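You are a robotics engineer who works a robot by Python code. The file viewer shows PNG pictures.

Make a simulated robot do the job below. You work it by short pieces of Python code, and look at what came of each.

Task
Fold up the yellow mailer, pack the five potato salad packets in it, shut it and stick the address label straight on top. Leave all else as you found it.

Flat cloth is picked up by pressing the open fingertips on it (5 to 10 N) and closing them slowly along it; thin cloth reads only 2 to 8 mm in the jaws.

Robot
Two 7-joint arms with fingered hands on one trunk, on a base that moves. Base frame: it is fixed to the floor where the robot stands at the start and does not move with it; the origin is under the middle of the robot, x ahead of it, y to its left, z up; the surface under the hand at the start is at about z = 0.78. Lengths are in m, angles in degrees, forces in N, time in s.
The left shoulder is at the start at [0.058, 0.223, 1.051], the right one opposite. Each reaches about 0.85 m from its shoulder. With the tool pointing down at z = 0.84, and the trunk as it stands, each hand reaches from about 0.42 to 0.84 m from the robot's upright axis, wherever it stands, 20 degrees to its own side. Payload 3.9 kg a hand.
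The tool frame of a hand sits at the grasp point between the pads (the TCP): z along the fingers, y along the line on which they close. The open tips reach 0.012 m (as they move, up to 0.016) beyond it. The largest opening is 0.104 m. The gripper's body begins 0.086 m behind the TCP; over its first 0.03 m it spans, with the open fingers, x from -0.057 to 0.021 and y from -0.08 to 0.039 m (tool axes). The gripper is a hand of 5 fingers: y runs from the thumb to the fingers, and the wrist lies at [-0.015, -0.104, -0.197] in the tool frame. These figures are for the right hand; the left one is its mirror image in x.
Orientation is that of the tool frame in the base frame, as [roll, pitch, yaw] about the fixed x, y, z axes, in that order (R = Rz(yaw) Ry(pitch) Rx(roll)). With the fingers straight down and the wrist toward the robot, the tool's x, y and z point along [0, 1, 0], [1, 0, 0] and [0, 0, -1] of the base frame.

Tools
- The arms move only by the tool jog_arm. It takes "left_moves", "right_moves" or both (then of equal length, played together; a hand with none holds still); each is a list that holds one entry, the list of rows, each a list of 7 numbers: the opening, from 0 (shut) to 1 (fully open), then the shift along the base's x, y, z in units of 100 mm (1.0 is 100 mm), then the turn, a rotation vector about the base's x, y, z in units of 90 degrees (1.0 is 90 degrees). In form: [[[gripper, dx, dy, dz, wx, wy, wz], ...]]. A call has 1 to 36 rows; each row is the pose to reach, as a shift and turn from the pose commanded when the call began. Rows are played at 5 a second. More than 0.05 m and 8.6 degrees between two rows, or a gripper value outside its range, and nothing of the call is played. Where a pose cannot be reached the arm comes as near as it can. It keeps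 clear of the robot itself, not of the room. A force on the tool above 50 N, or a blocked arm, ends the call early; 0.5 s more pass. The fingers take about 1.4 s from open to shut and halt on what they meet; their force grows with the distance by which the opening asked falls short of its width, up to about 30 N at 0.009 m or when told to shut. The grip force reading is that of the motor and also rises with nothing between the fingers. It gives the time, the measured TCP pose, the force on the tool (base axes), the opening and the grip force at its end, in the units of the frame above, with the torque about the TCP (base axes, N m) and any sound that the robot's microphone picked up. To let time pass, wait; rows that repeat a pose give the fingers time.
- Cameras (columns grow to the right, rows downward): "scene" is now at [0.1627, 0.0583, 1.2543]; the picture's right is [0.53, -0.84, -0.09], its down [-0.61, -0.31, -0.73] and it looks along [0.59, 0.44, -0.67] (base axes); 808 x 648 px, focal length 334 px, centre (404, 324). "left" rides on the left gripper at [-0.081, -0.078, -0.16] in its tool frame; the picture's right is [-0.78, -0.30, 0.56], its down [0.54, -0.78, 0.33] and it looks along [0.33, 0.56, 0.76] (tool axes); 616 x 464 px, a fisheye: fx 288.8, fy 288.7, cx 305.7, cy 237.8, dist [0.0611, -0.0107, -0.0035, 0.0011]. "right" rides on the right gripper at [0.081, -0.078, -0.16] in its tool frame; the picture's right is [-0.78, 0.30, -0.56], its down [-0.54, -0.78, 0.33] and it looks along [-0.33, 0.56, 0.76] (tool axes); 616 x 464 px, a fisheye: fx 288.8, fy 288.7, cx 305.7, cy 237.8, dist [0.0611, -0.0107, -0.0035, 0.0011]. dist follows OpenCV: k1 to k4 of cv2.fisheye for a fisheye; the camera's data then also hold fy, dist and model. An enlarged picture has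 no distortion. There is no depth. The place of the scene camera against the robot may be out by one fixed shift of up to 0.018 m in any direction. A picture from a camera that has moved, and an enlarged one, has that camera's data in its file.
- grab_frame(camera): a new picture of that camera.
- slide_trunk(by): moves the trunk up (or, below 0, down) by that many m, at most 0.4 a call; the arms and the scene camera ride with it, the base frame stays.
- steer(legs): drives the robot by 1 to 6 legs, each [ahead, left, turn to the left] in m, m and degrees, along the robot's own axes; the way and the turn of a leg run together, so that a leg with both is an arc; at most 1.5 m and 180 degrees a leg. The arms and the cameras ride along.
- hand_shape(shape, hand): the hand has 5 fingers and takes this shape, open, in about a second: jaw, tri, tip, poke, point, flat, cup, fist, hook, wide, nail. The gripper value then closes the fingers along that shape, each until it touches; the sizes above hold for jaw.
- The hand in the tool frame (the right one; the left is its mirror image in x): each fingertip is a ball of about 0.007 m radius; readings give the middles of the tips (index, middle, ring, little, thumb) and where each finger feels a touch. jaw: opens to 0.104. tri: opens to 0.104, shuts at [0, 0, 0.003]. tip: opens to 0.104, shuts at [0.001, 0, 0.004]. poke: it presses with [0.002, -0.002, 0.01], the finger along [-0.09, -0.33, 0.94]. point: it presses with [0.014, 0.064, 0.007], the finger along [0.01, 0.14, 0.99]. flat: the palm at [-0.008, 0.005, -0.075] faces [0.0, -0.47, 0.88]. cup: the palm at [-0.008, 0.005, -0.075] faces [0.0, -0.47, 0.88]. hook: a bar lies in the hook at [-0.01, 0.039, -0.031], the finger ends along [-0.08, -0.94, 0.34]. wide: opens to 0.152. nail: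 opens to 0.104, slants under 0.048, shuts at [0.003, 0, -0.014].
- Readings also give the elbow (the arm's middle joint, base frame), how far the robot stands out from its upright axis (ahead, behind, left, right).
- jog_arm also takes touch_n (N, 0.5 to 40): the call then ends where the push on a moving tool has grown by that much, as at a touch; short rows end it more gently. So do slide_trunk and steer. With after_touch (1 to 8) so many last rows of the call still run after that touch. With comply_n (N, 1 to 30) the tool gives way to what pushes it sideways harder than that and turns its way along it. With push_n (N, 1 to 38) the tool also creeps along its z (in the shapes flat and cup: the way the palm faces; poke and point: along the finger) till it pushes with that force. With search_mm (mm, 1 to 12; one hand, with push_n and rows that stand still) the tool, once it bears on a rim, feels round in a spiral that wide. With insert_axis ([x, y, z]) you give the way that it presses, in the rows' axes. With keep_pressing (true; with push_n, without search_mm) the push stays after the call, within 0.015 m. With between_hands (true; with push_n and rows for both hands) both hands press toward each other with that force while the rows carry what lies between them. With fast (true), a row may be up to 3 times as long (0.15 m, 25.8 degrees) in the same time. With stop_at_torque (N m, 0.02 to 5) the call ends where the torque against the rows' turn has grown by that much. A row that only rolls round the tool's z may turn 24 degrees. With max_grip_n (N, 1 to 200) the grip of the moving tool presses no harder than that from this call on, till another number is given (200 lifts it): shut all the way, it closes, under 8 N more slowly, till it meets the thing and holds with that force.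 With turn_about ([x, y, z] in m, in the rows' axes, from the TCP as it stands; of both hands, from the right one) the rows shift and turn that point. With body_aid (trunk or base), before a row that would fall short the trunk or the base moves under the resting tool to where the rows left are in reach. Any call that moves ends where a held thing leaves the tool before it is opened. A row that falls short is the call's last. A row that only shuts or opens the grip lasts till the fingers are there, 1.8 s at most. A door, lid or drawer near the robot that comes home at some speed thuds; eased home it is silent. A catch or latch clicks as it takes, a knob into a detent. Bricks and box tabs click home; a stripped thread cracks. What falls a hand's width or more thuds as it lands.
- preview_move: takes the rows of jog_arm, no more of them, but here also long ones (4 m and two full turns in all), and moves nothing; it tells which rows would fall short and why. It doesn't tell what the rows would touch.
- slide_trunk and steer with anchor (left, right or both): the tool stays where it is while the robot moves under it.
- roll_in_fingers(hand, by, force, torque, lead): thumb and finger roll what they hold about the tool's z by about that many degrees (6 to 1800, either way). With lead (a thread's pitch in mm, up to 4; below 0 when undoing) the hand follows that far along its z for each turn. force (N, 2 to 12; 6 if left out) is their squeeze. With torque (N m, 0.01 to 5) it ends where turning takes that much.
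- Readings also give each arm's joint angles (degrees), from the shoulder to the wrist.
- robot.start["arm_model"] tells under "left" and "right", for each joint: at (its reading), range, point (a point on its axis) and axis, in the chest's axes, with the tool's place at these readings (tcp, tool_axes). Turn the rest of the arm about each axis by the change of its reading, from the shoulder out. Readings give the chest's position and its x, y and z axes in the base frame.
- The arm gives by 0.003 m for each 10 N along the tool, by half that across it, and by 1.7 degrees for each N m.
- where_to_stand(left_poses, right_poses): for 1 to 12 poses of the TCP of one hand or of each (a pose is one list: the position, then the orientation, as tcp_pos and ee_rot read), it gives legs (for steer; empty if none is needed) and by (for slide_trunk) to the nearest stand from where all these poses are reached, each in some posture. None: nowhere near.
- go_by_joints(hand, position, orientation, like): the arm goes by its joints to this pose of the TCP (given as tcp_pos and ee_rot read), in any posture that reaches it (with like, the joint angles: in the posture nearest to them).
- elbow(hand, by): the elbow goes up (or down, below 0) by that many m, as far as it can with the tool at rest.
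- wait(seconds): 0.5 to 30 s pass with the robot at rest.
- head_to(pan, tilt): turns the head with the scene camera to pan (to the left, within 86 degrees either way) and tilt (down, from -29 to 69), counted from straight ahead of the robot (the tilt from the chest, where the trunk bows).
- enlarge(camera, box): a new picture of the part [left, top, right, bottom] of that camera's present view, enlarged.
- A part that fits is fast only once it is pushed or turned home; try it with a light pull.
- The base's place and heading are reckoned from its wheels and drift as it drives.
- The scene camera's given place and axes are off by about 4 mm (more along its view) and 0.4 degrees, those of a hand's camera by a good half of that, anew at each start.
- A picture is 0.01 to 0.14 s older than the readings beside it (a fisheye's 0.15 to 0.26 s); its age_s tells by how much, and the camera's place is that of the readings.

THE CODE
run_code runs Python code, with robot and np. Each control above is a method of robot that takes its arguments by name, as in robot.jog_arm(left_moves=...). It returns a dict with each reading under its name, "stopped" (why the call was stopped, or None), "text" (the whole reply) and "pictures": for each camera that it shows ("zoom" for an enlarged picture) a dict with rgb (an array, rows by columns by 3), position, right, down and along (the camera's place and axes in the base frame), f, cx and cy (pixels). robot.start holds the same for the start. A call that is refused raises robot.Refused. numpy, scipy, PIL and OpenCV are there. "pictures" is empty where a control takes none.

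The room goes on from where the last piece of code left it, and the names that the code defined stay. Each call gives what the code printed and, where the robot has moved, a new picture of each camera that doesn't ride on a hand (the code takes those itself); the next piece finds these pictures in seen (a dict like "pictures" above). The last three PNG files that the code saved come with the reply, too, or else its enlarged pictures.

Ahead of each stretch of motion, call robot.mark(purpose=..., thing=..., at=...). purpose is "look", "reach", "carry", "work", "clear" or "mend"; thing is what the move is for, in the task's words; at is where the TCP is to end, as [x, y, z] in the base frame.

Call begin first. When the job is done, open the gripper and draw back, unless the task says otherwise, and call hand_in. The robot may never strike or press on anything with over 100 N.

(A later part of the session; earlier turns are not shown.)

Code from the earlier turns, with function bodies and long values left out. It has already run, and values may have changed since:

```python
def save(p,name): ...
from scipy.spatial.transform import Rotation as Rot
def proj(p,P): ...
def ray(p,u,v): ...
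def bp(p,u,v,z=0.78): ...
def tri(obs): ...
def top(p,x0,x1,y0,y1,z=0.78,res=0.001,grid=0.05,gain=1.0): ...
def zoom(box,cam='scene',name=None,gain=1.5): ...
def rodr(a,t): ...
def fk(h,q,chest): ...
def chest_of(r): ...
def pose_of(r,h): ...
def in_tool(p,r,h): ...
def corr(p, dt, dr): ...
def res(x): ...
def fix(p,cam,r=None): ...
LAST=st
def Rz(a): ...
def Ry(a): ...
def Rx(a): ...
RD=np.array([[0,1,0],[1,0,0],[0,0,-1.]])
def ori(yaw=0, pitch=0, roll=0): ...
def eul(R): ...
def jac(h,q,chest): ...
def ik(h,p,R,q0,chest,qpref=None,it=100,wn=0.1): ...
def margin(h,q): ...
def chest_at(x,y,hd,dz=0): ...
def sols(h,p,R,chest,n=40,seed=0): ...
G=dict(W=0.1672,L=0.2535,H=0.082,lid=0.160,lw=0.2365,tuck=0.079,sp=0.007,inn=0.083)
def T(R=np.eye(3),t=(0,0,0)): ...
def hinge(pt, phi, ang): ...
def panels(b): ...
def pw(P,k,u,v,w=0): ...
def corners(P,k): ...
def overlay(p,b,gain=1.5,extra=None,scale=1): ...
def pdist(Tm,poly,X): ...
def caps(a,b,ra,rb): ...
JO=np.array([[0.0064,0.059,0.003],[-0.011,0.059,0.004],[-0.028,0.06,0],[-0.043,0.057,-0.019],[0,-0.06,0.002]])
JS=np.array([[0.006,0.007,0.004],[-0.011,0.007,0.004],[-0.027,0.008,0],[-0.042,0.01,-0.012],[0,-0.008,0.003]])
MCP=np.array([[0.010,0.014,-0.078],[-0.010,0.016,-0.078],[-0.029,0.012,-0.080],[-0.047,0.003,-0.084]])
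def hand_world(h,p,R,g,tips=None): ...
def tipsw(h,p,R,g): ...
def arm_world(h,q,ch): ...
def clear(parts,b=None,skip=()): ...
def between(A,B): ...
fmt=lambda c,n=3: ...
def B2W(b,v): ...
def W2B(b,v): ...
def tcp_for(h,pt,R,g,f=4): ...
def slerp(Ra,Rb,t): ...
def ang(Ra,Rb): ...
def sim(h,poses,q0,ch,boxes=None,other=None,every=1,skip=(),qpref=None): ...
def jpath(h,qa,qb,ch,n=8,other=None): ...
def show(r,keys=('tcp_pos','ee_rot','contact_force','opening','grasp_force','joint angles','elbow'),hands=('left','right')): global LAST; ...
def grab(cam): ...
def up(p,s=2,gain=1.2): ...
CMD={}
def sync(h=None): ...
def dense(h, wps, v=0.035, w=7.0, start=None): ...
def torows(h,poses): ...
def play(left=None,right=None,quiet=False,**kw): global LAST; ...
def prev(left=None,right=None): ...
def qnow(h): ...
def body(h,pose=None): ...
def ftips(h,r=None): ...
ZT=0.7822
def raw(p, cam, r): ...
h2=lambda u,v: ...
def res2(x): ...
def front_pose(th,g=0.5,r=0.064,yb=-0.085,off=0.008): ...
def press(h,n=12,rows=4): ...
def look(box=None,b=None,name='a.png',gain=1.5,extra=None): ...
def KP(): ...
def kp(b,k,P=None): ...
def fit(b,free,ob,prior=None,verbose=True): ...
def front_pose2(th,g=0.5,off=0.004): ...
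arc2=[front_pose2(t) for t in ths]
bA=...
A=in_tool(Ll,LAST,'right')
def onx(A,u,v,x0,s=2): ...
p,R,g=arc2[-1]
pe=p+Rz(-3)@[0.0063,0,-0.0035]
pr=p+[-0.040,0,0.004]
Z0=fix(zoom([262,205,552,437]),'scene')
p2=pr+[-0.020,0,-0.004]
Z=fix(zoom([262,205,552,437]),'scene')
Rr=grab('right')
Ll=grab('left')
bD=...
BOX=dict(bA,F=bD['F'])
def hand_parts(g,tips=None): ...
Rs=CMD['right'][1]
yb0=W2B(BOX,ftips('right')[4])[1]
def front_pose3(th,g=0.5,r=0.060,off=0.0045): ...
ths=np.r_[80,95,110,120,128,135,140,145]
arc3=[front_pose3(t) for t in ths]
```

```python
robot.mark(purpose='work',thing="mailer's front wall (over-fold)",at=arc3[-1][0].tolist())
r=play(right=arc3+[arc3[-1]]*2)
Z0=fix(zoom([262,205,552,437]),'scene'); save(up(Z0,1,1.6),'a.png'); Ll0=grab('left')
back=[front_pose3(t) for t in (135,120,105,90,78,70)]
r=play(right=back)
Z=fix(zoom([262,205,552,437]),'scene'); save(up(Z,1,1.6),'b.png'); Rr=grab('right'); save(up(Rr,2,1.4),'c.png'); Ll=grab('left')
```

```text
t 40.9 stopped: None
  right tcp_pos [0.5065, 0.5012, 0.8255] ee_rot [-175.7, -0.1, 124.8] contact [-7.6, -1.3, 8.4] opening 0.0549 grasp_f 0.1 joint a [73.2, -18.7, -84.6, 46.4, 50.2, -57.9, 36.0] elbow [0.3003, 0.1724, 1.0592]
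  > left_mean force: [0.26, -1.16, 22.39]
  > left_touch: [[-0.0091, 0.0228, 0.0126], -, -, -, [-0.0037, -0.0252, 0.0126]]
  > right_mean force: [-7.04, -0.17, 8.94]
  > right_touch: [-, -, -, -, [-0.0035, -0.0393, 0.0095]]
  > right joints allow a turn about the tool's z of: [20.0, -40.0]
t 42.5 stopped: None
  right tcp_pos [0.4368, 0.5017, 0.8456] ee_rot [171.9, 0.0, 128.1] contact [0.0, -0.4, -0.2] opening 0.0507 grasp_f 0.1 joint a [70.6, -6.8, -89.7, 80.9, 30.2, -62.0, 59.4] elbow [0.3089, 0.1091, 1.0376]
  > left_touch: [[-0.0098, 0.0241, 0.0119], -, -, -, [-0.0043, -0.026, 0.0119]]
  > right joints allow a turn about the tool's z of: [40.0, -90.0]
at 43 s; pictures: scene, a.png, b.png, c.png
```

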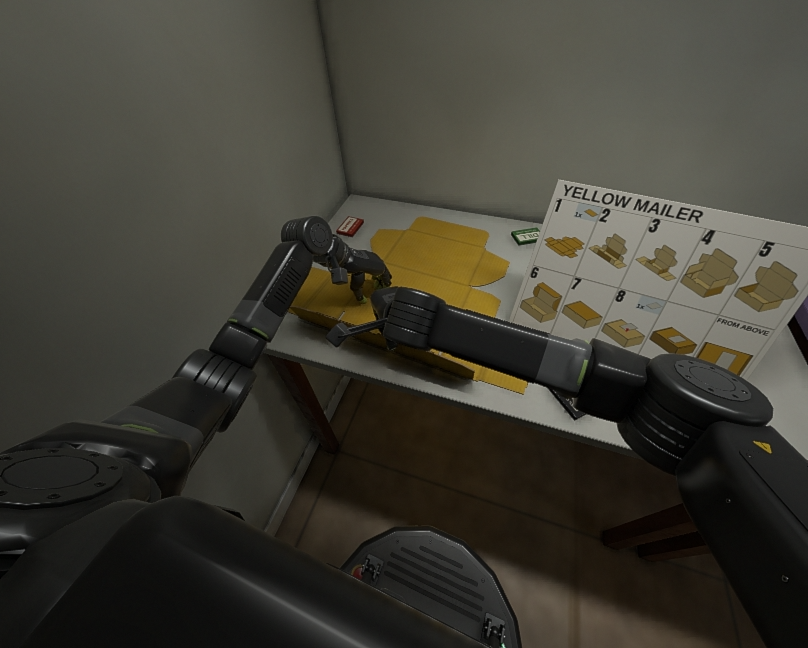

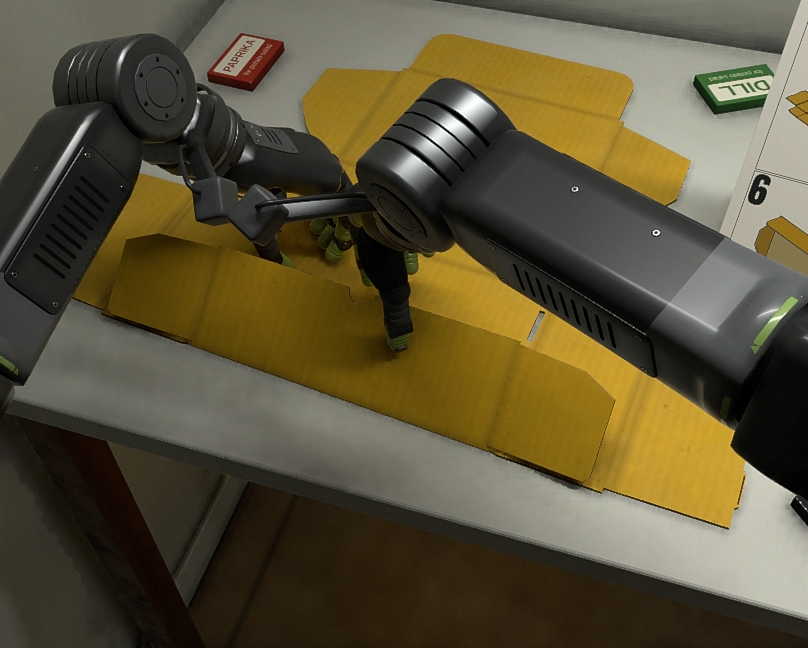

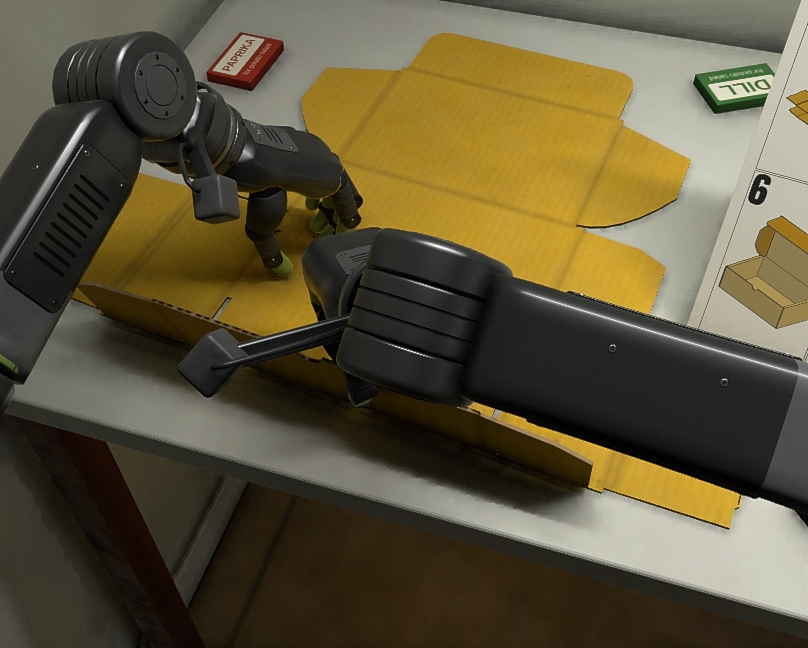

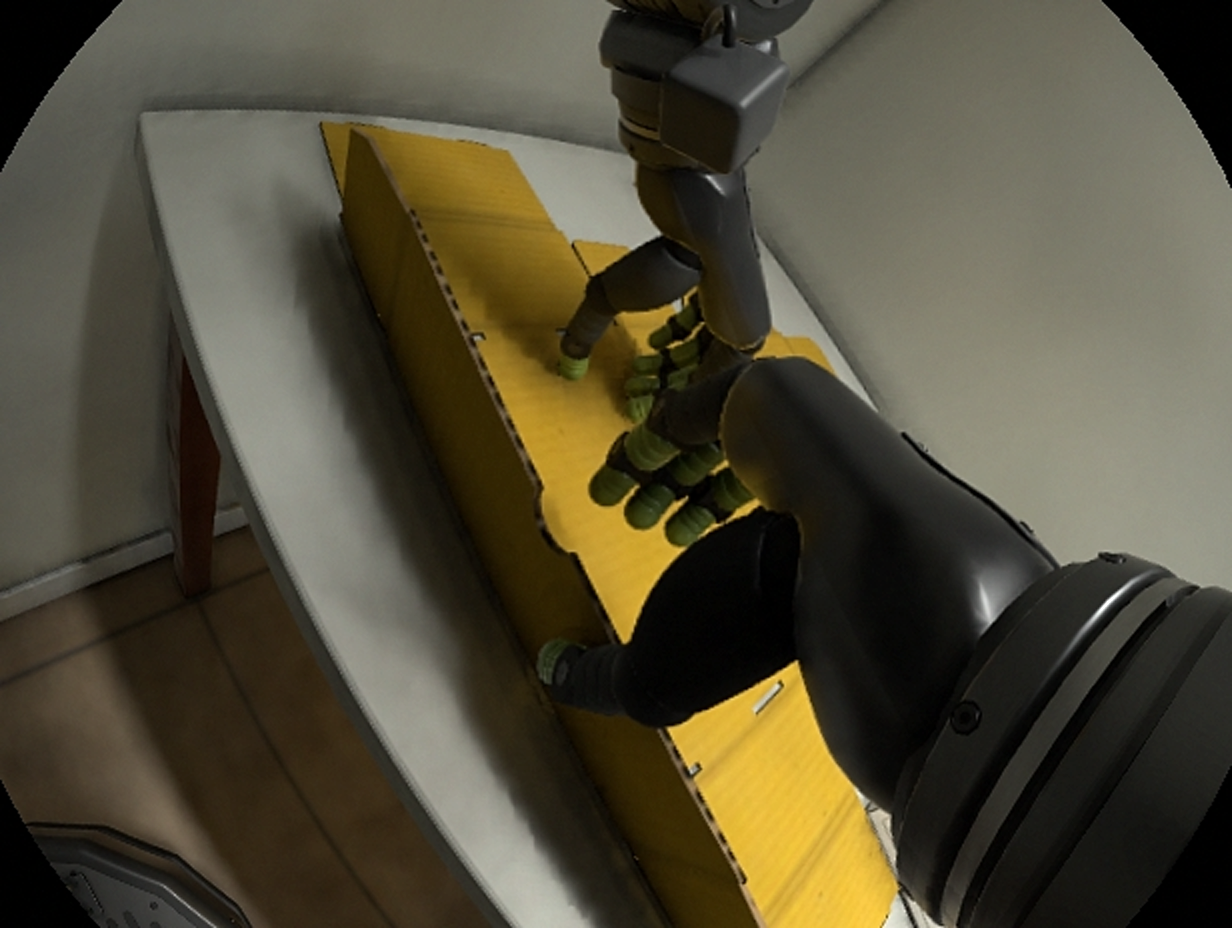

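```python
bE=fit(bA,['F','FL','FR'],[(Z0,1,dict(FRc=(616,401),FLc=(125,239),FtR=(520,341),FtL=(214,247),notchL=(334,283)))],prior={'FL':5,'FR':5})
bF=fit(bA,['F'],[(Z,1,dict(FRc=(592,462),FLc=(80,284),FtL=(152,298))),(Rr,2,dict(FtL=(412,209),notchL=(542,486),notchR=(576,553),FtR=(745,880)))])
save(up(Ll0),'a.png'); save(overlay(Ll0,bE,1.2,scale=2),'b.png')
print(fmt(clear(body('left'),bE,skip=('base','table'))))
```

```text
fit {'F': '132.5±1.6', 'FL': '-2.6±2.4', 'FR': '4.4±4.2'}
  res mm FRc:1.8 FLc:2.9 FtR:3.1 FtL:0.9 notchL:9.5
fit {'F': '75.3±0.5'}
  res mm FRc:2.2 FLc:4.0 FtL:1.8 FtL:3.3 notchL:3.4 notchR:2.2 FtR:2.8
thumb/F:7 ring/B:14 thumb/FL:16
at 43 s; pictures: a.png, b.png
```

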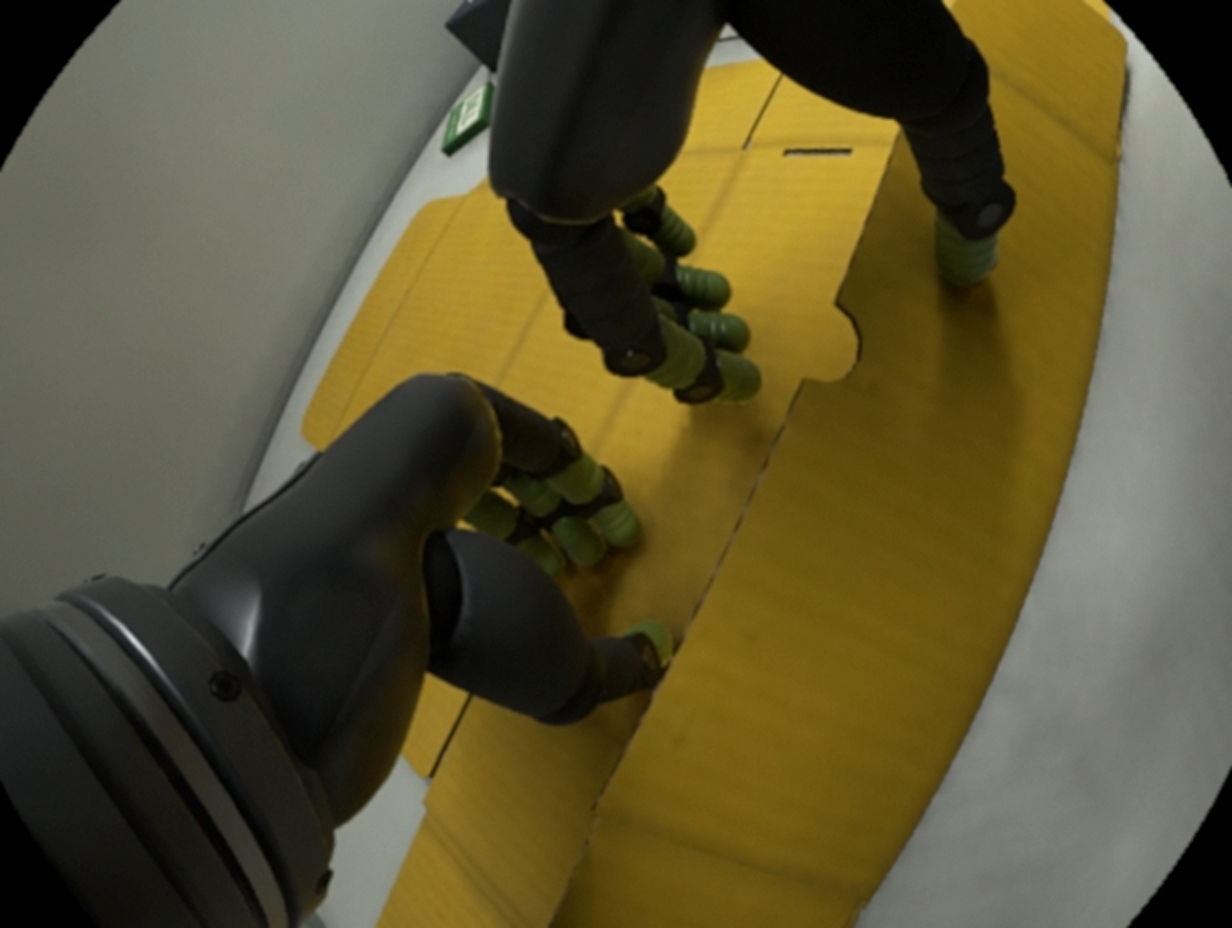

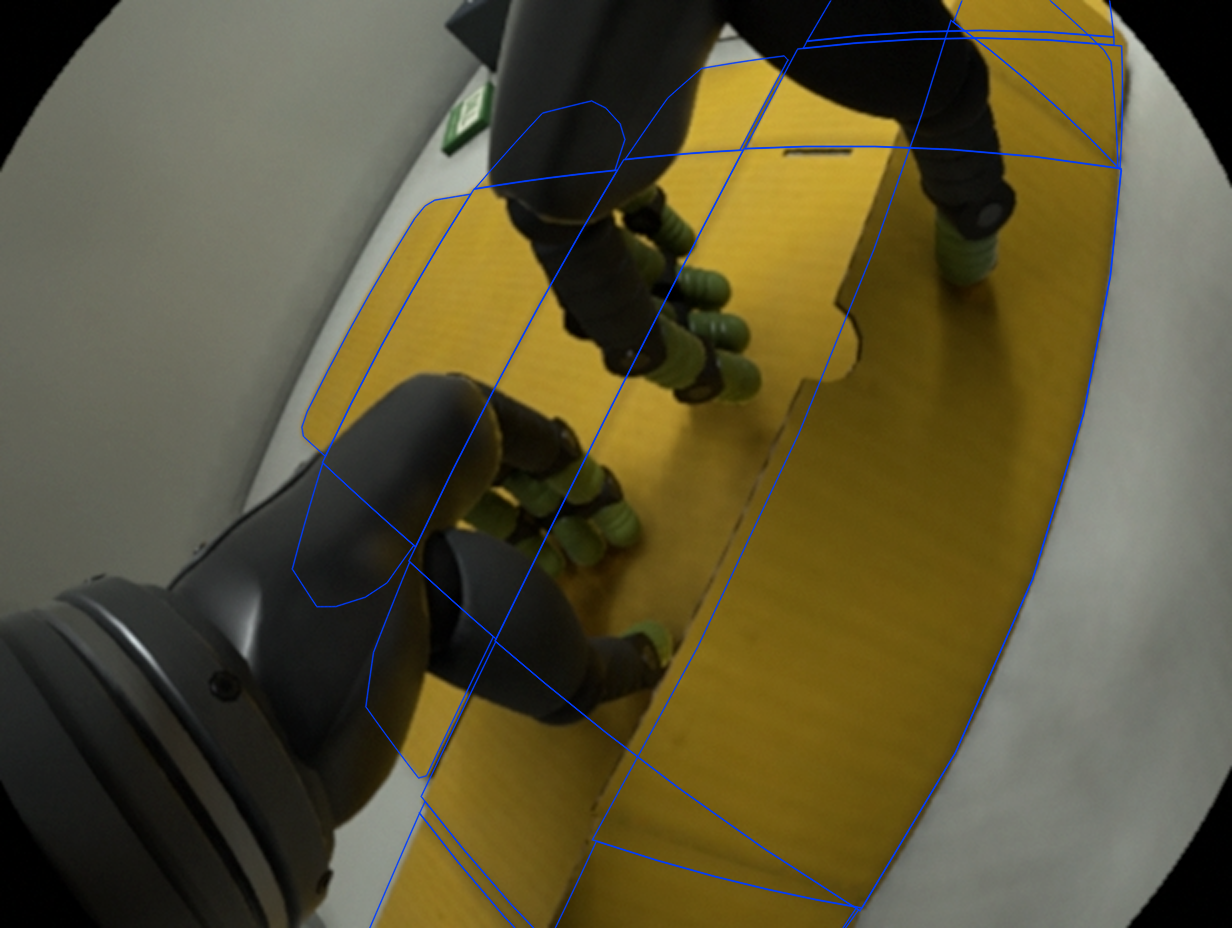

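```python
BOX=dict(bA,F=75.3)
chN=chest_of(LAST); rob=np.array(LAST['robot x, y, heading'])
def chest_mv(dx=0,dy=0,dh=0,dz=0):
    c=chest_of(LAST); o0=np.r_[LAST['robot x, y, heading'][:2],0]; R=Rz(dh)
    return (R@(c[0]-o0)+o0+[dx,dy,dz],R@c[1])
BT=dict(x=0.458,y=0.512,yaw=0,F=75)
def best(h,p,R,ch,q0):
    # family of postures over the elbow swivel
    out=[]
    for q2 in (-15,0,10,20,30,40,50,65,80):
        qp=np.array(q0); qp[1]=np.radians(q2); q=np.array(q0)
        for i in range(60):
            pp,RR_,P,J=jac(h,q,ch); e=np.r_[p-pp,0.3*Rot.from_matrix(R@RR_.T).as_rotvec(),0.2*(qp[1]-q[1])]
            J=np.vstack([J[:3],0.3*J[3:],0.2*np.eye(7)[1]]); dq=J.T@np.linalg.solve(J@J.T+1e-4*np.eye(7),e); q=q+dq*min(1,0.3/np.abs(dq).max())
        if np.linalg.norm(e)<2e-3: out.append(q)
    return out
for dx in (0.10,):
    ch=chest_mv(dx)
    print('right pinch')
    for pit in (-10,5):
        R=ori(0,pit,-10); p=B2W(BT,[-0.098,-0.03,0.135])
        for q in best('right',p,R,ch,qnow('right')): print(pit,np.round(np.degrees(q)),round(margin('right',q)),np.round(fk('right',q,ch)[2][[3,5]],2).tolist())
    print('left hook')
    for phi,pit in ((12,5),(60,10),(90,10),(140,10)):
        R=ori(-15,pit); c=B2W(BT,[G['W']/2+0.215*np.cos(np.radians(phi)),0.17,0.215*np.sin(np.radians(phi))]); p=c-R@[0,0.039,-0.025]
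        for q in best('left',p,R,ch if phi<80 else chest_mv(-0.02),qnow('left')): print(phi,np.round(np.degrees(q)),round(margin('left',q)),np.round(fk('left',q,ch if phi<80 else chest_mv(-0.02))[2][[3,5]],2).tolist())
```

```text
right pinch
left hook
12 [ 63.  -0.  70.  56. -15. -74. -73.] 23 [[0.4, 0.51, 1.0], [0.6, 0.74, 0.99]]
12 [ 50.  10.  37.  56.  12. -74. -54.] 33 [[0.36, 0.56, 0.95], [0.6, 0.74, 0.99]]
12 [ 45.  20.  17.  56.  30. -70. -42.] 43 [[0.33, 0.61, 0.94], [0.6, 0.74, 0.99]]
12 [ 43.  30.  -3.  56.  46. -63. -32.] 52 [[0.31, 0.66, 0.96], [0.6, 0.74, 0.99]]
12 [ 46.  40. -25.  56.  62. -54. -25.] 54 [[0.3, 0.7, 0.99], [0.6, 0.74, 0.99]]
12 [ 59.  50. -61.  56.  84. -40. -19.] 54 [[0.31, 0.73, 1.04], [0.6, 0.74, 0.99]]
60 [  53.    0.   50.   96.    4. -107.  -59.] 8 [[0.37, 0.51, 0.96], [0.49, 0.74, 1.11]]
60 [  43.   10.   37.   96.   21. -104.  -44.] 11 [[0.33, 0.56, 0.92], [0.49, 0.74, 1.11]]
60 [ 36.  20.  27.  96.  33. -98. -32.] 17 [[0.3, 0.61, 0.92], [0.49, 0.74, 1.11]]
60 [ 32.  30.  19.  96.  44. -91. -23.] 24 [[0.27, 0.66, 0.92], [0.49, 0.74, 1.11]]
60 [ 29.  40.  11.  96.  52. -82. -16.] 33 [[0.24, 0.71, 0.94], [0.49, 0.74, 1.11]]
60 [ 27.  50.   2.  96.  60. -73. -10.] 42 [[0.22, 0.75, 0.98], [0.49, 0.74, 1.11]]
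60 [ 31.  65. -16.  96.  71. -58.  -2.] 48 [[0.2, 0.79, 1.04], [0.49, 0.74, 1.11]]
90 [  58.    0.   50.   94.   -0. -108.  -59.] 7 [[0.27, 0.51, 0.98], [0.38, 0.74, 1.14]]
90 [  48.   10.   37.   94.   17. -106.  -44.] 9 [[0.23, 0.56, 0.95], [0.38, 0.74, 1.14]]
90 [  42.   20.   27.   94.   31. -101.  -32.] 14 [[0.2, 0.61, 0.93], [0.38, 0.74, 1.14]]
90 [ 38.  30.  18.  94.  42. -94. -23.] 21 [[0.17, 0.66, 0.94], [0.38, 0.74, 1.14]]
90 [ 35.  40.   9.  94.  52. -86. -15.] 29 [[0.14, 0.71, 0.96], [0.38, 0.74, 1.14]]
90 [ 34.  50.  -1.  94.  60. -77.  -9.] 38 [[0.12, 0.74, 0.99], [0.38, 0.74, 1.14]]
90 [ 39.  65. -21.  94.  72. -61.  -2.] 50 [[0.09, 0.79, 1.05], [0.38, 0.74, 1.14]]
140 [  31.   -0.   59.  121.   24. -119.  -59.] -4 [[0.16, 0.51, 0.88], [0.22, 0.74, 1.07]]
140 [  18.   10.   49.  121.   40. -110.  -42.] 5 [[0.09, 0.57, 0.85], [0.22, 0.74, 1.07]]
140 [  7.  20.  42. 121.  50. -99. -30.] 16 [[0.03, 0.62, 0.86], [0.22, 0.74, 1.07]]
140 [ -2.  30.  38. 121.  57. -88. -22.] 23 [[-0.01, 0.67, 0.88], [0.22, 0.74, 1.07]]
140 [-11.  40.  35. 121.  63. -76. -15.] 23 [[-0.05, 0.71, 0.92], [0.22, 0.74, 1.07]]
140 [-20.  50.  34. 121.  67. -65.  -9.] 23 [[-0.07, 0.75, 0.97], [0.22, 0.74, 1.07]]
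140 [-41.  65.  39. 121.  72. -46.  -1.] 23 [[-0.08, 0.8, 1.06], [0.22, 0.74, 1.07]]
at 43 s; pictures: none, as the robot has not moved
```

```python
def family(h,p,R,ch,n=50,top=4):
    ss=[q for q in sols(h,p,R,ch,n) if q[5]<0.2]; ss.sort(key=lambda q:-margin(h,q)); 
    return ss[:top]
for dx,dz in ((0.10,0),(0.10,0.09),(0.06,0)):
    ch=chest_mv(dx,0,0,dz)
    for yb in (-0.03,-0.08):
      for pit,rl in ((-10,-10),(-10,20)):
        R=ori(0,pit,rl); p=B2W(BT,[-0.098,yb,0.135])
        for q in family('right',p,R,ch,30,1): print(dx,dz,yb,pit,rl,np.round(np.degrees(q)),round(margin('right',q)),np.round(fk('right',q,ch)[2][[3,5]],2).tolist())
print('left')
for dz in (0.09,):
    for phi,pit,dx in ((12,5,0.12),(30,15,0.12),(60,30,0.12),(60,30,0.0),(90,30,0.0),(140,20,0.0),(140,20,-0.08)):
        ch=chest_mv(dx,-0.02,0,dz)
        R=ori(0,pit); c=B2W(BT,[G['W']/2+0.215*np.cos(np.radians(phi)),0.178,0.215*np.sin(np.radians(phi))]); p=c-R@[0,0.039,-0.025]
        for q in best('left',p,R,ch,qnow('left'))[2::2]: print(phi,dx,np.round(np.degrees(q)),round(margin('left',q)),np.round(fk('left',q,ch)[2][[3,5]],2).tolist())
```

```text
0.1 0 -0.03 -10 20 [  55.  -13.  -76.  110.   25. -108.  100.] 7 [[0.36, 0.14, 0.97], [0.29, 0.4, 1.11]]
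0.1 0 -0.08 -10 -10 [  83.  -20.  -90.   98.   60. -114.  108.] 1 [[0.41, 0.18, 1.11], [0.29, 0.45, 1.13]]
0.1 0 -0.08 -10 20 [  67.   -2.  -83.  120.   37. -102.  112.] 13 [[0.41, 0.08, 1.02], [0.29, 0.35, 1.11]]
0.1 0.09 -0.03 -10 20 [ 35. -10. -75. 105.   6. -98.  87.] 13 [[0.28, 0.12, 0.98], [0.29, 0.4, 1.11]]
0.1 0.09 -0.08 -10 20 [  35.   -1.  -75.  115.    8. -100.   87.] 15 [[0.29, 0.07, 0.98], [0.29, 0.35, 1.11]]
0.06 0 -0.03 -10 20 [ 78.  -7. -88. 105.  44. -90. 114.] 16 [[0.38, 0.11, 1.08], [0.29, 0.4, 1.11]]
0.06 0 -0.08 -10 -10 [  80.  -17.  -86.   93.   53. -114.   99.] 1 [[0.37, 0.16, 1.09], [0.29, 0.45, 1.13]]
0.06 0 -0.08 -10 20 [  49.   -5.  -67.  115.   22. -108.   88.] 7 [[0.31, 0.1, 0.94], [0.29, 0.35, 1.11]]
left
12 0.12 [ 35.  20.  13.  54.  27. -53. -28.] 43 [[0.31, 0.59, 1.0], [0.59, 0.7, 0.99]]
12 0.12 [ 39.  40. -32.  54.  53. -38.  -4.] 52 [[0.3, 0.68, 1.05], [0.59, 0.71, 0.99]]
30 0.12 [ 25.  20.  17.  75.  32. -54. -26.] 43 [[0.27, 0.59, 0.97], [0.54, 0.7, 1.02]]
30 0.12 [ 24.  40. -10.  75.  43. -41.  -3.] 63 [[0.24, 0.68, 1.02], [0.54, 0.71, 1.02]]
60 0.12 [ 13.  10.  35. 101.  40. -59. -37.] 33 [[0.21, 0.54, 0.94], [0.44, 0.7, 1.05]]
60 0.12 [  3.  30.  18. 101.  44. -42. -14.] 43 [[0.15, 0.64, 0.97], [0.44, 0.71, 1.05]]
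60 0.12 [ -2.  50.   2. 101.  37. -28.  15.] 43 [[0.14, 0.73, 1.04], [0.44, 0.71, 1.05]]
60 0.12 [ 54.  80. -84. 101. -26. -23. 114.] 43 [[0.19, 0.79, 1.2], [0.44, 0.71, 1.05]]
60 0.0 [ 29.  20.  17.  75.  39. -44. -31.] 43 [[0.16, 0.59, 0.98], [0.44, 0.7, 1.05]]
60 0.0 [ 28.  40. -10.  75.  44. -30.  -4.] 63 [[0.14, 0.68, 1.03], [0.44, 0.71, 1.05]]
90 0.0 [ 18.  10.  35. 102.  37. -63. -35.] 33 [[0.11, 0.54, 0.94], [0.33, 0.7, 1.08]]
90 0.0 [  7.  30.  19. 101.  42. -48. -13.] 43 [[0.05, 0.64, 0.97], [0.33, 0.71, 1.08]]
90 0.0 [  2.  50.   3. 101.  39. -33.  13.] 43 [[0.03, 0.73, 1.04], [0.33, 0.71, 1.08]]
90 0.0 [ 43.  80. -66. 101.  -9. -21.  94.] 43 [[0.07, 0.79, 1.2], [0.33, 0.71, 1.08]]
140 0.0 [-12.  10.  42. 118.  49. -64. -34.] 26 [[-0.05, 0.55, 0.94], [0.18, 0.7, 1.03]]
140 0.0 [-28.  30.  30. 118.  50. -43. -12.] 26 [[-0.11, 0.65, 1.0], [0.18, 0.71, 1.03]]
140 0.0 [-41.  50.  24. 118.  37. -26.  18.] 25 [[-0.11, 0.73, 1.09], [0.18, 0.71, 1.03]]
140 0.0 [-81.  80.  38. 118. -31. -24. 111.] -15 [[-0.03, 0.8, 1.23], [0.18, 0.71, 1.03]]
140 -0.08 [  3.  10.  37. 108.  40. -66. -34.] 33 [[-0.05, 0.54, 0.93], [0.18, 0.7, 1.03]]
140 -0.08 [ -9.  30.  23. 108.  44. -49. -12.] 36 [[-0.11, 0.65, 0.97], [0.18, 0.71, 1.03]]
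140 -0.08 [-17.  50.  11. 108.  39. -34.  13.] 36 [[-0.12, 0.73, 1.05], [0.18, 0.71, 1.03]]
140 -0.08 [-12.  80. -19. 108.  -3. -21.  83.] 36 [[-0.06, 0.8, 1.18], [0.18, 0.71, 1.03]]
at 43 s; pictures: none, as the robot has not moved
```

```python
sync()
pl,Rl,gl=CMD['left']; pr_,Rr_,gr=CMD['right']
Lp=dense('left',[(pl+[0,0,0.035],None,0.4,2),([0.575,0.635,0.885],ori(-12,8),0.8,4),([0.60,0.665,0.89],ori(5,10),1.0,3)])
Rp=dense('right',[(pr_+[0,0,0.045],None,0.6,2),([0.40,0.43,0.925],ori(62,15),0.8,4),([0.355,0.36,0.905],ori(87,20),1.0,4)])
sim('left',Lp,qnow('left'),chest_of(LAST),BOX,every=2); sim('right',Rp,qnow('right'),chest_of(LAST),BOX,every=2)
prev(left=Lp+[Lp[-1]],right=Rp)
```

```text
0 [0.557 0.593 0.811] e0 [ 38  32 -10  74  56 -77 -39] m38 | mid/base:16 idx/base:16 thumb/base:17 mid/table:18
2 [0.562 0.604 0.843] e0 [ 37  33  -8  79  54 -77 -31] m38 | thumb/base:47 mid/base:49 idx/base:49 thumb/table:49
4 [0.57  0.625 0.871] e0 [ 35  34  -5  85  46 -74 -16] m41 | thumb/base:72 thumb/oL:72 thumb/table:74 mid/B:80
6 [0.583 0.645 0.887] e0 [ 35  33  -3  87  37 -73  -5] m42 | thumb/oL:85 thumb/base:85 thumb/table:87 thumb/FL:99
8 [0.6   0.665 0.89 ] e0 [ 37  31  -3  85  27 -72   5] m43 | thumb/oL:86 thumb/base:88 thumb/table:88 mid/BL:105
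0 [0.437 0.502 0.868] e0 [ 73  -7 -88  82  33 -64  58] m16 | thumb/F:-1 idx/F:35 mid/F:46 ring/F:57
2 [0.428 0.484 0.899] e0 [ 75  -1 -86  90  36 -63  54] m22 | thumb/F:24 idx/F:46 mid/F:54 thumb/FR:59
4 [0.409 0.448 0.916] e0 [ 76   9 -86 101  42 -54  44] m32 | thumb/F:43 thumb/FR:45 idx/F:55 mid/F:59
6 [0.389 0.412 0.92 ] e0 [ 78  19 -88 107  52 -43  30] m37 | thumb/FR:53 thumb/F:58 mid/F:61 idx/F:63
8 [0.366 0.378 0.91 ] e0 [ 81  27 -94 110  72 -29   6] m34 | thumb/FR:57 ring/F:60 mid/F:61 ring/FR:67
9 [0.355 0.36  0.905] e0 [ 82  30 -97 110  88 -25 -13] m34 | ring/F:61 ring/FR:64 thumb/FR:65 mid/F:66
every row is in reach
at 43 s; pictures: scene
```

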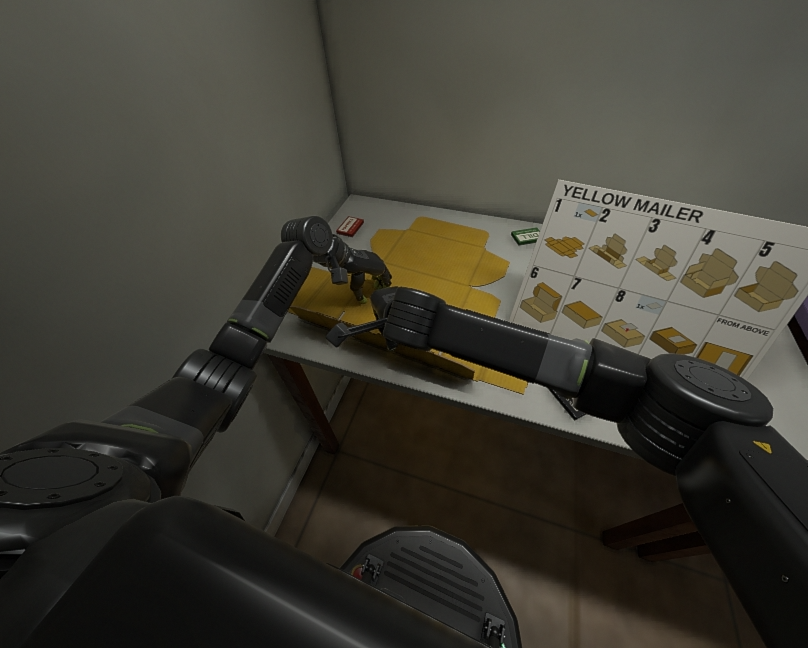

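```python
robot.mark(purpose='reach',thing="mailer's lid (left hook) and base (right hand)",at=[0.75,0.665,0.89])
r=play(left=Lp,right=Rp)
r=robot.hand_shape(shape='hook',hand='left'); show(r,hands=()); print(r['left_fingertips'],r['left_opening'])
r=robot.hand_shape(shape='flat',hand='right'); show(r,hands=()); print(r['right_fingertips'],r['right_opening'])
r=robot.steer(legs=[[0.15,0,0]]); show(r); print(r['robot x, y, heading'],r['stands out']); sync()
Rr=grab('right'); save(up(Rr,2,1.3),'b.png'); Ll=grab('left'); save(up(Ll),'c.png')
```

```text
[left off target by 17.0 mm 0.5 deg -> resync]
t 45.8 stopped: None
  left tcp_pos [0.5979, 0.6681, 0.8734] ee_rot [170.3, 0.3, 94.8] contact [-0.3, 0.2, 0.1] opening 0.0983 grasp_f 0.2 joint a [34.9, 30.5, -2.4, 85.7, 26.9, -70.5, 4.8] elbow [0.1806, 0.6625, 0.9295]
  right tcp_pos [0.3567, 0.3609, 0.9083] ee_rot [160.1, 0.0, 176.9] contact [-0.1, -0.2, -0.2] opening 0.0974 grasp_f 0.0 joint a [83.2, 30.0, -97.5, 110.8, 87.3, -25.1, -11.4] elbow [0.3023, -0.1007, 1.106]
  > left joints allow a turn about the tool's z of: [90.0, -130.0]
  > right joints allow a turn about the tool's z of: [0.0, 0.0]
t 47.5 stopped: None
[[-0.0077, 0.0361, -0.0144], [0.0112, 0.0402, -0.0082], [0.0282, 0.033, -0.0154], [0.047, 0.0252, -0.0283], [-0.0493, 0.0485, -0.0427]] 0.04
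t 48.4 stopped: None
[[0.011, 0.0943, -0.0206], [-0.0106, 0.1033, -0.0158], [-0.0316, 0.0959, -0.0219], [-0.0528, 0.0711, -0.0304], [0.0479, 0.0524, -0.046]] 0.0
t 50.4 stopped: None
  left tcp_pos [0.7441, 0.6663, 0.8739] ee_rot [170.4, 0.4, 94.9] contact [0.1, 0.6, 0.1] opening 0.04 grasp_f 0.0 joint a [34.9, 30.5, -2.4, 85.7, 26.9, -70.5, 4.8] elbow [0.33, 0.6606, 0.9294]
  right tcp_pos [0.5026, 0.3623, 0.9069] ee_rot [160.3, -0.1, 177.0] contact [0.0, -0.1, 0.4] opening 0.0 grasp_f 0.1 joint a [83.2, 29.9, -97.5, 110.8, 87.1, -25.1, -11.2] elbow [0.4463, -0.0985, 1.1084]
[0.138, 0.2716, -0.0] [0.676, 0.381, 0.461, 0.432]
at 50 s; pictures: scene, b.png, c.png
```

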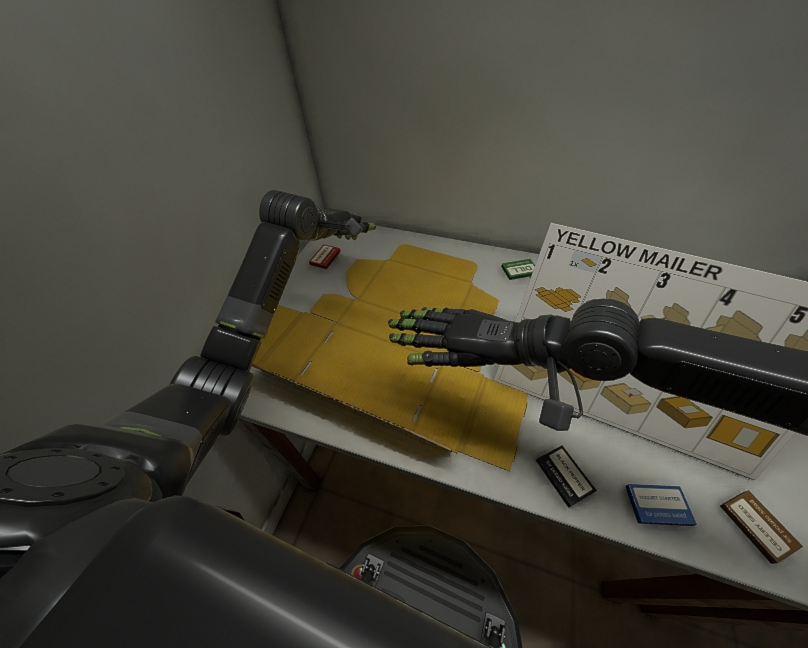

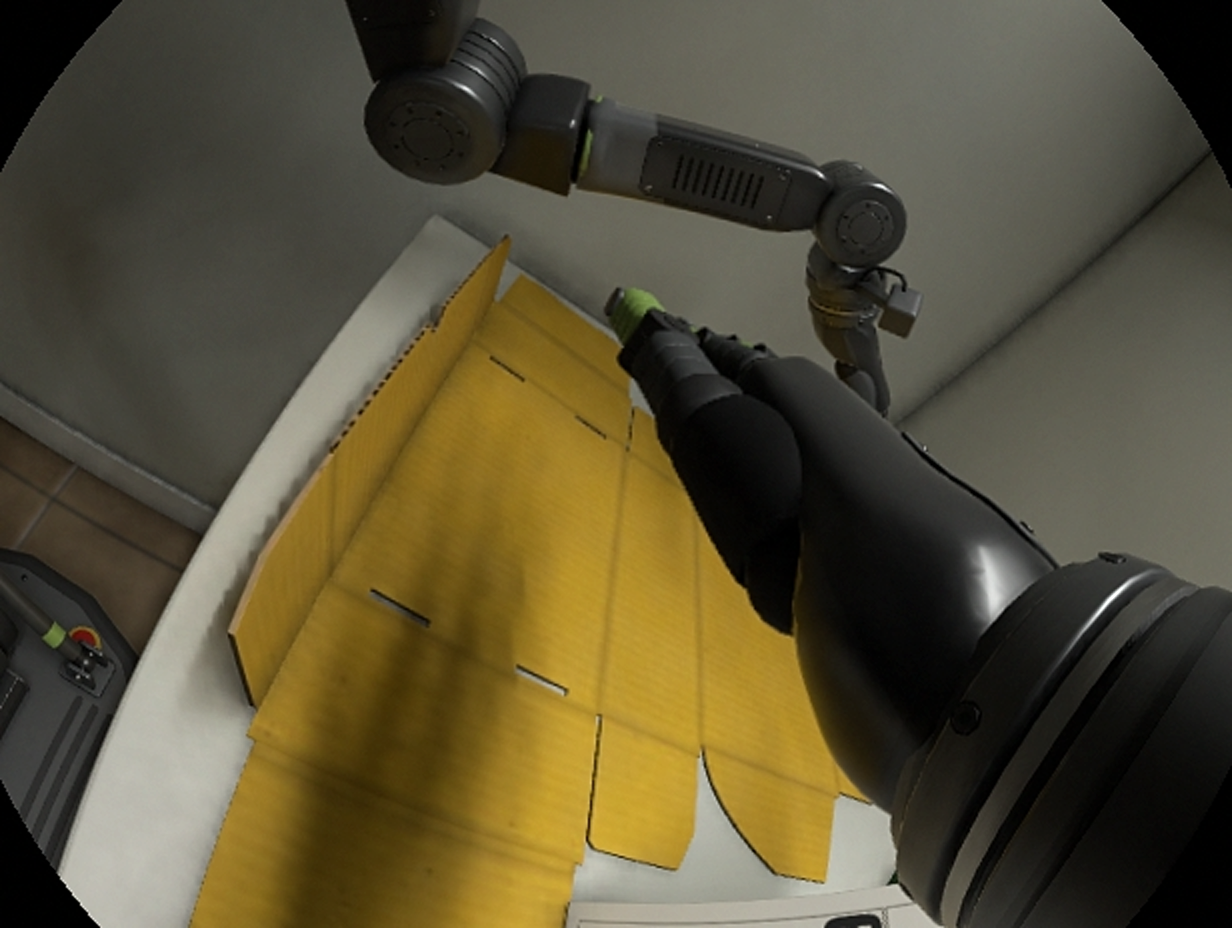

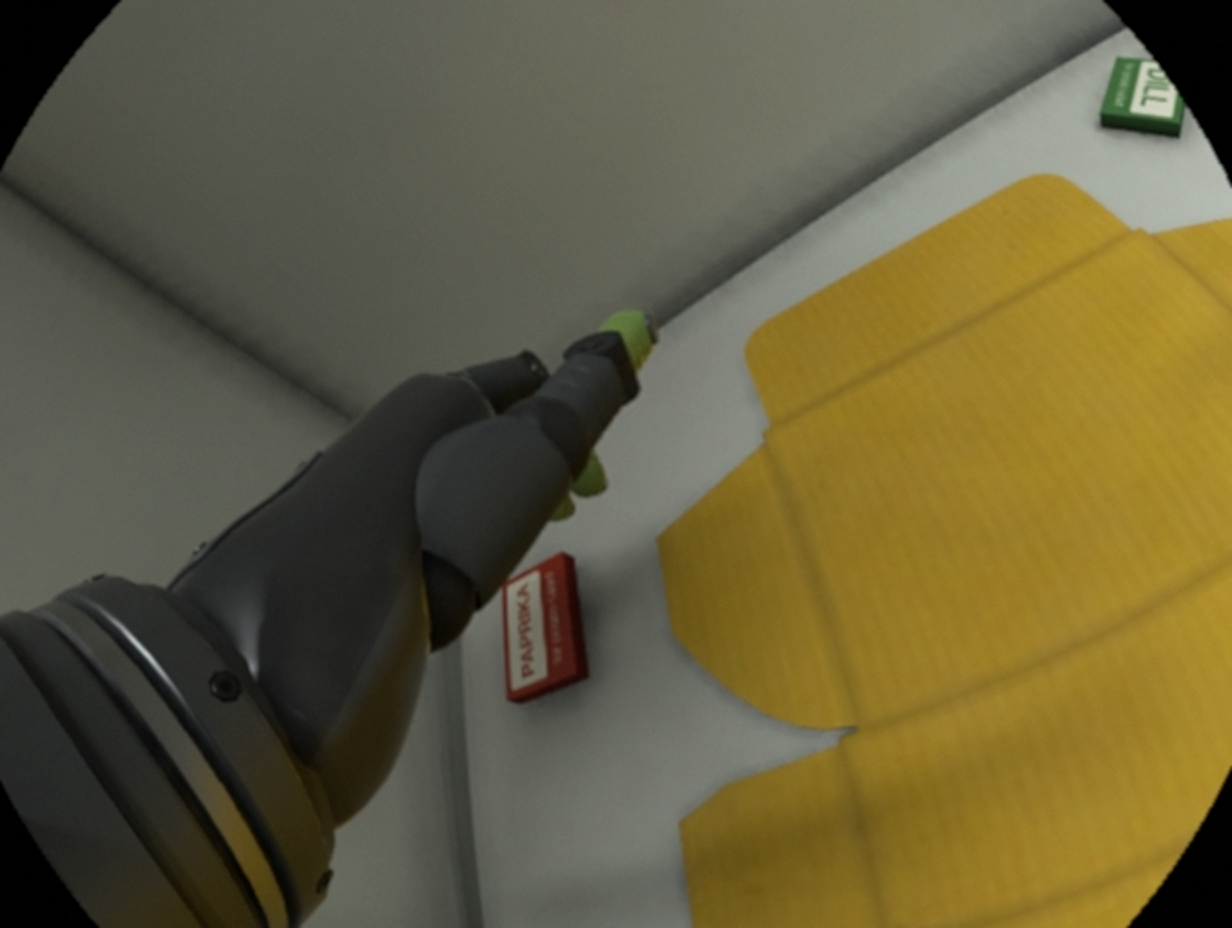

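```python
Z=fix(zoom([245,235,545,475]),'scene'); save(up(Z,1,1.6),'a.png')
BOX=fit(BOX,['x','y','yaw','F'],[(Ll,2,dict(lidFL=(764,434),lidHL=(856,728),wL=(657,541),wL2=(672,630),BLc=(679,825),lidFR=(1140,229))),
 (Rr,2,dict(bBR=(600,714),bBL=(628,448),lidHR=(703,747),wR=(824,881),wR2=(777,873),BRc=(678,869),oRF=(247,737),oRB=(581,864),FRc=(229,634),FtR=(331,453),FLc=(509,240)))])
save(overlay(Z,BOX),'b.png')
print('paprika',bp(Ll,286,277,ZT+0.011),bp(Ll,293,338,ZT+0.002), 'wing',kp(BOX,'wL'),bp(Ll,328,270,ZT+0.0025),kp(BOX,'lidFL'),bp(Ll,381.5,217,ZT+0.0025))
```

```text
fit {'x': '0.5246±0.5', 'y': '0.5168±0.5', 'yaw': '-2.4±0.1', 'F': '69.2±1.1'}
  res mm lidFL:2.0 lidHL:1.4 wL:0.5 wL2:1.3 BLc:2.1 lidFR:2.3 bBR:2.5 bBL:4.7 lidHR:2.6 wR:3.9 wR2:3.1 BRc:2.0 oRF:2.6 oRB:1.4 FRc:1.9 FtR:2.1 FLc:3.3
paprika [0.8326 0.7449 0.7932] [0.7615 0.7512 0.7842] wing [0.8205 0.694  0.7832] [0.8203 0.6941 0.7847] [0.8495 0.6203 0.7832] [0.849  0.6186 0.7847]
at 50 s; pictures: a.png, b.png
```

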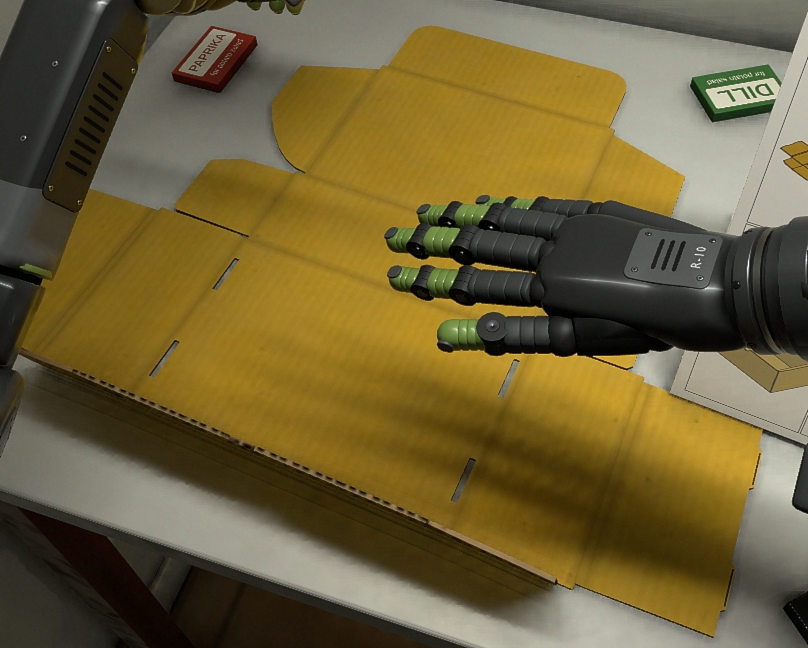

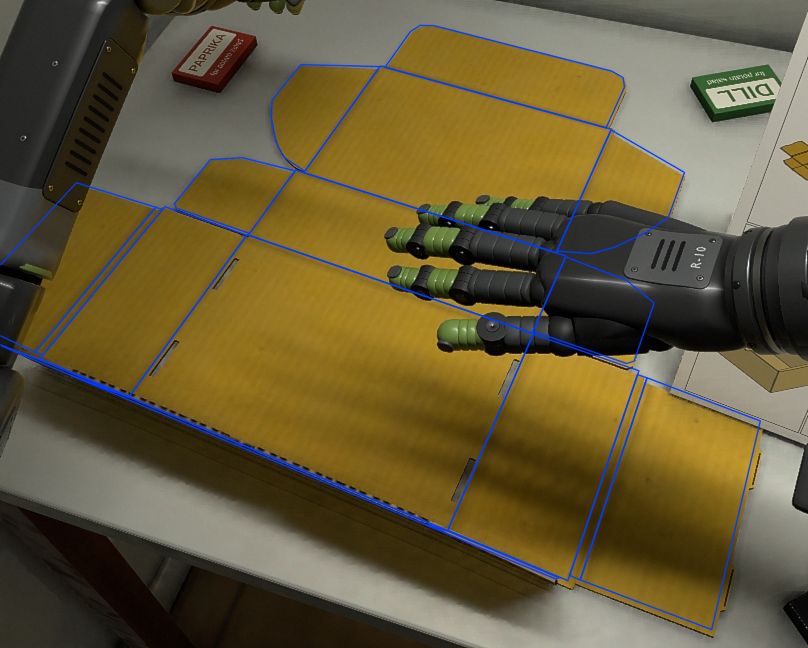

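```python
BOX.update(F=72,y=0.516,x=0.524)
_fix0=fix
def fix(p,cam,r=None):
    r=r or LAST; q=_fix0(p,cam,r); q['raw']=p; q['cam']=cam; q['rd']={k:r[k] for k in ('left_tcp_pos','left_ee_rot','right_tcp_pos','right_ee_rot','robot x, y, heading')}; return q
FITS=[]; _fit0=fit
def fit(b,free,ob,prior=None,verbose=True):
    out=_fit0(b,free,ob,prior,verbose); FITS.append((out,free,ob)); return out
SHAPE={'left':'hook','right':'flat'}
_jaw=hand_parts
def shape_parts(shape,g):
    parts=_jaw(g)
    if shape=='flat':
        tips=np.array([[0.011,0.0943,-0.0206],[-0.0106,0.1033,-0.0158],[-0.0316,0.0959,-0.0219],[-0.0528,0.0711,-0.0304]])
        for i,n_ in enumerate(['idx','mid','ring','lit']): parts[n_]=caps(tips[i],MCP[i],0.0078,0.011)
    if shape=='hook':
        tips=np.array([[0.0077,0.0361,-0.0144],[-0.0112,0.0402,-0.0082],[-0.0282,0.033,-0.0154],[-0.047,0.0252,-0.0283]])
        for i,n_ in enumerate(['idx','mid','ring','lit']):
            dip=tips[i]+[0,0.018,-0.0075]; pip=dip+[0,0.005,-0.025]
            parts[n_]=np.vstack([caps(tips[i],dip,0.0075,0.008),caps(dip,pip,0.008,0.009),caps(pip,MCP[i],0.009,0.011)])
    if shape in ('flat','hook'):
        tp=[0.048,0.0524,-0.046] if shape=='flat' else [0.0493,0.0485,-0.0427]
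        parts['thumb']=np.vstack([caps(tp,[0.046,0.032,-0.055],0.008,0.010),caps([0.046,0.032,-0.055],[0.04,0.0,-0.072],0.0095,0.011),caps([0.04,0.0,-0.072],[0.02,-0.028,-0.092],0.013,0.016)])
    return parts
def hand_world(h,p,R,g,tips=None):
    out={}
    for k,S in shape_parts(SHAPE[h],g).items():
        S=S.copy()
        if h=='left': S[:,0]*=-1
        S[:,:3]=S[:,:3]@R.T+p; out[k]=S
    return out
Rf=ori(BOX['yaw']+90,23); tipm=np.array([-0.0106,0.1033,-0.0158])
pf=B2W(BOX,[-0.0165,-0.045,0.0088])-Rf@tipm; print(pf)
for B_,l_ in ((0,0),(135,0),(135,12)):
    b=dict(BOX,B=B_,lid=l_,wR=0); print(B_,l_,fmt(clear(hand_world('right',pf,Rf,1),b,skip=('base','table','oR')),5))
print(fmt(clear(hand_world('right',pf,Rf,1),BOX),8))
sim('right',[(pf,Rf,1)],qnow('right'),chest_of(LAST),BOX); sim('right',[(pf,Rf,1)],qnow('right'),chest_mv(-0.12),BOX)
MID=np.array([0.0112,0.0402,-0.0082])
def hook_pose(c,R): return np.array(c)-R@MID,R,1.0
P=panels(BOX); ce=pw(P,'wL',0.053,-0.1323); nrm=Rz(BOX['yaw']+23)@[1,0,0]; print(ce)
Rk=Rz(15)@Rx(-18)@Ry(-8)@RD
hp=hook_pose(ce+nrm*0.016+[0,0,0.009],Rk); sim('left',[hp],qnow('left'),chest_of(LAST),BOX)
print((np.array(LAST['left_fingertips'])@Rk.T+hp[0]))
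```

```text
[0.4913 0.3833 0.7371]
0 0 thumb/FR:4 thumb/F:4 thumb/sR:13 thumb/iR:17 wrist/iR:17
135 0 palm/BR:3 thumb/FR:4 thumb/F:4 lit/BR:10 thumb/sR:13
135 12 palm/BR:3 thumb/FR:4 thumb/F:4 lit/BR:10 thumb/sR:13
mid/base:0 lit/base:1 idx/base:1 mid/table:2 ring/base:3 lit/table:3 idx/table:3 thumb/FR:4
0 [0.491 0.383 0.737] e0 [  62   22 -103   91  102  -12  -47] m44 | mid/base:0 lit/base:1 idx/base:1 mid/table:2
0 [0.491 0.383 0.737] e0 [ 57  12 -81  61 119 -37 -76] m35 | mid/base:0 lit/base:1 idx/base:1 mid/table:2
[0.8274 0.6734 0.7832]
0 [0.809 0.655 0.783] e0 [ 42  22   1  54  31 -50   5] m45 | mid/table:3 ring/wL:3 ring/table:3 mid/wL:7
[[0.8387 0.6613 0.8048]
 [0.8397 0.6783 0.7937]
 [0.8281 0.6938 0.7922]
 [0.8114 0.7106 0.7992]
 [0.8589 0.6341 0.8429]]
at 50 s; pictures: none, as the robot has not moved
```

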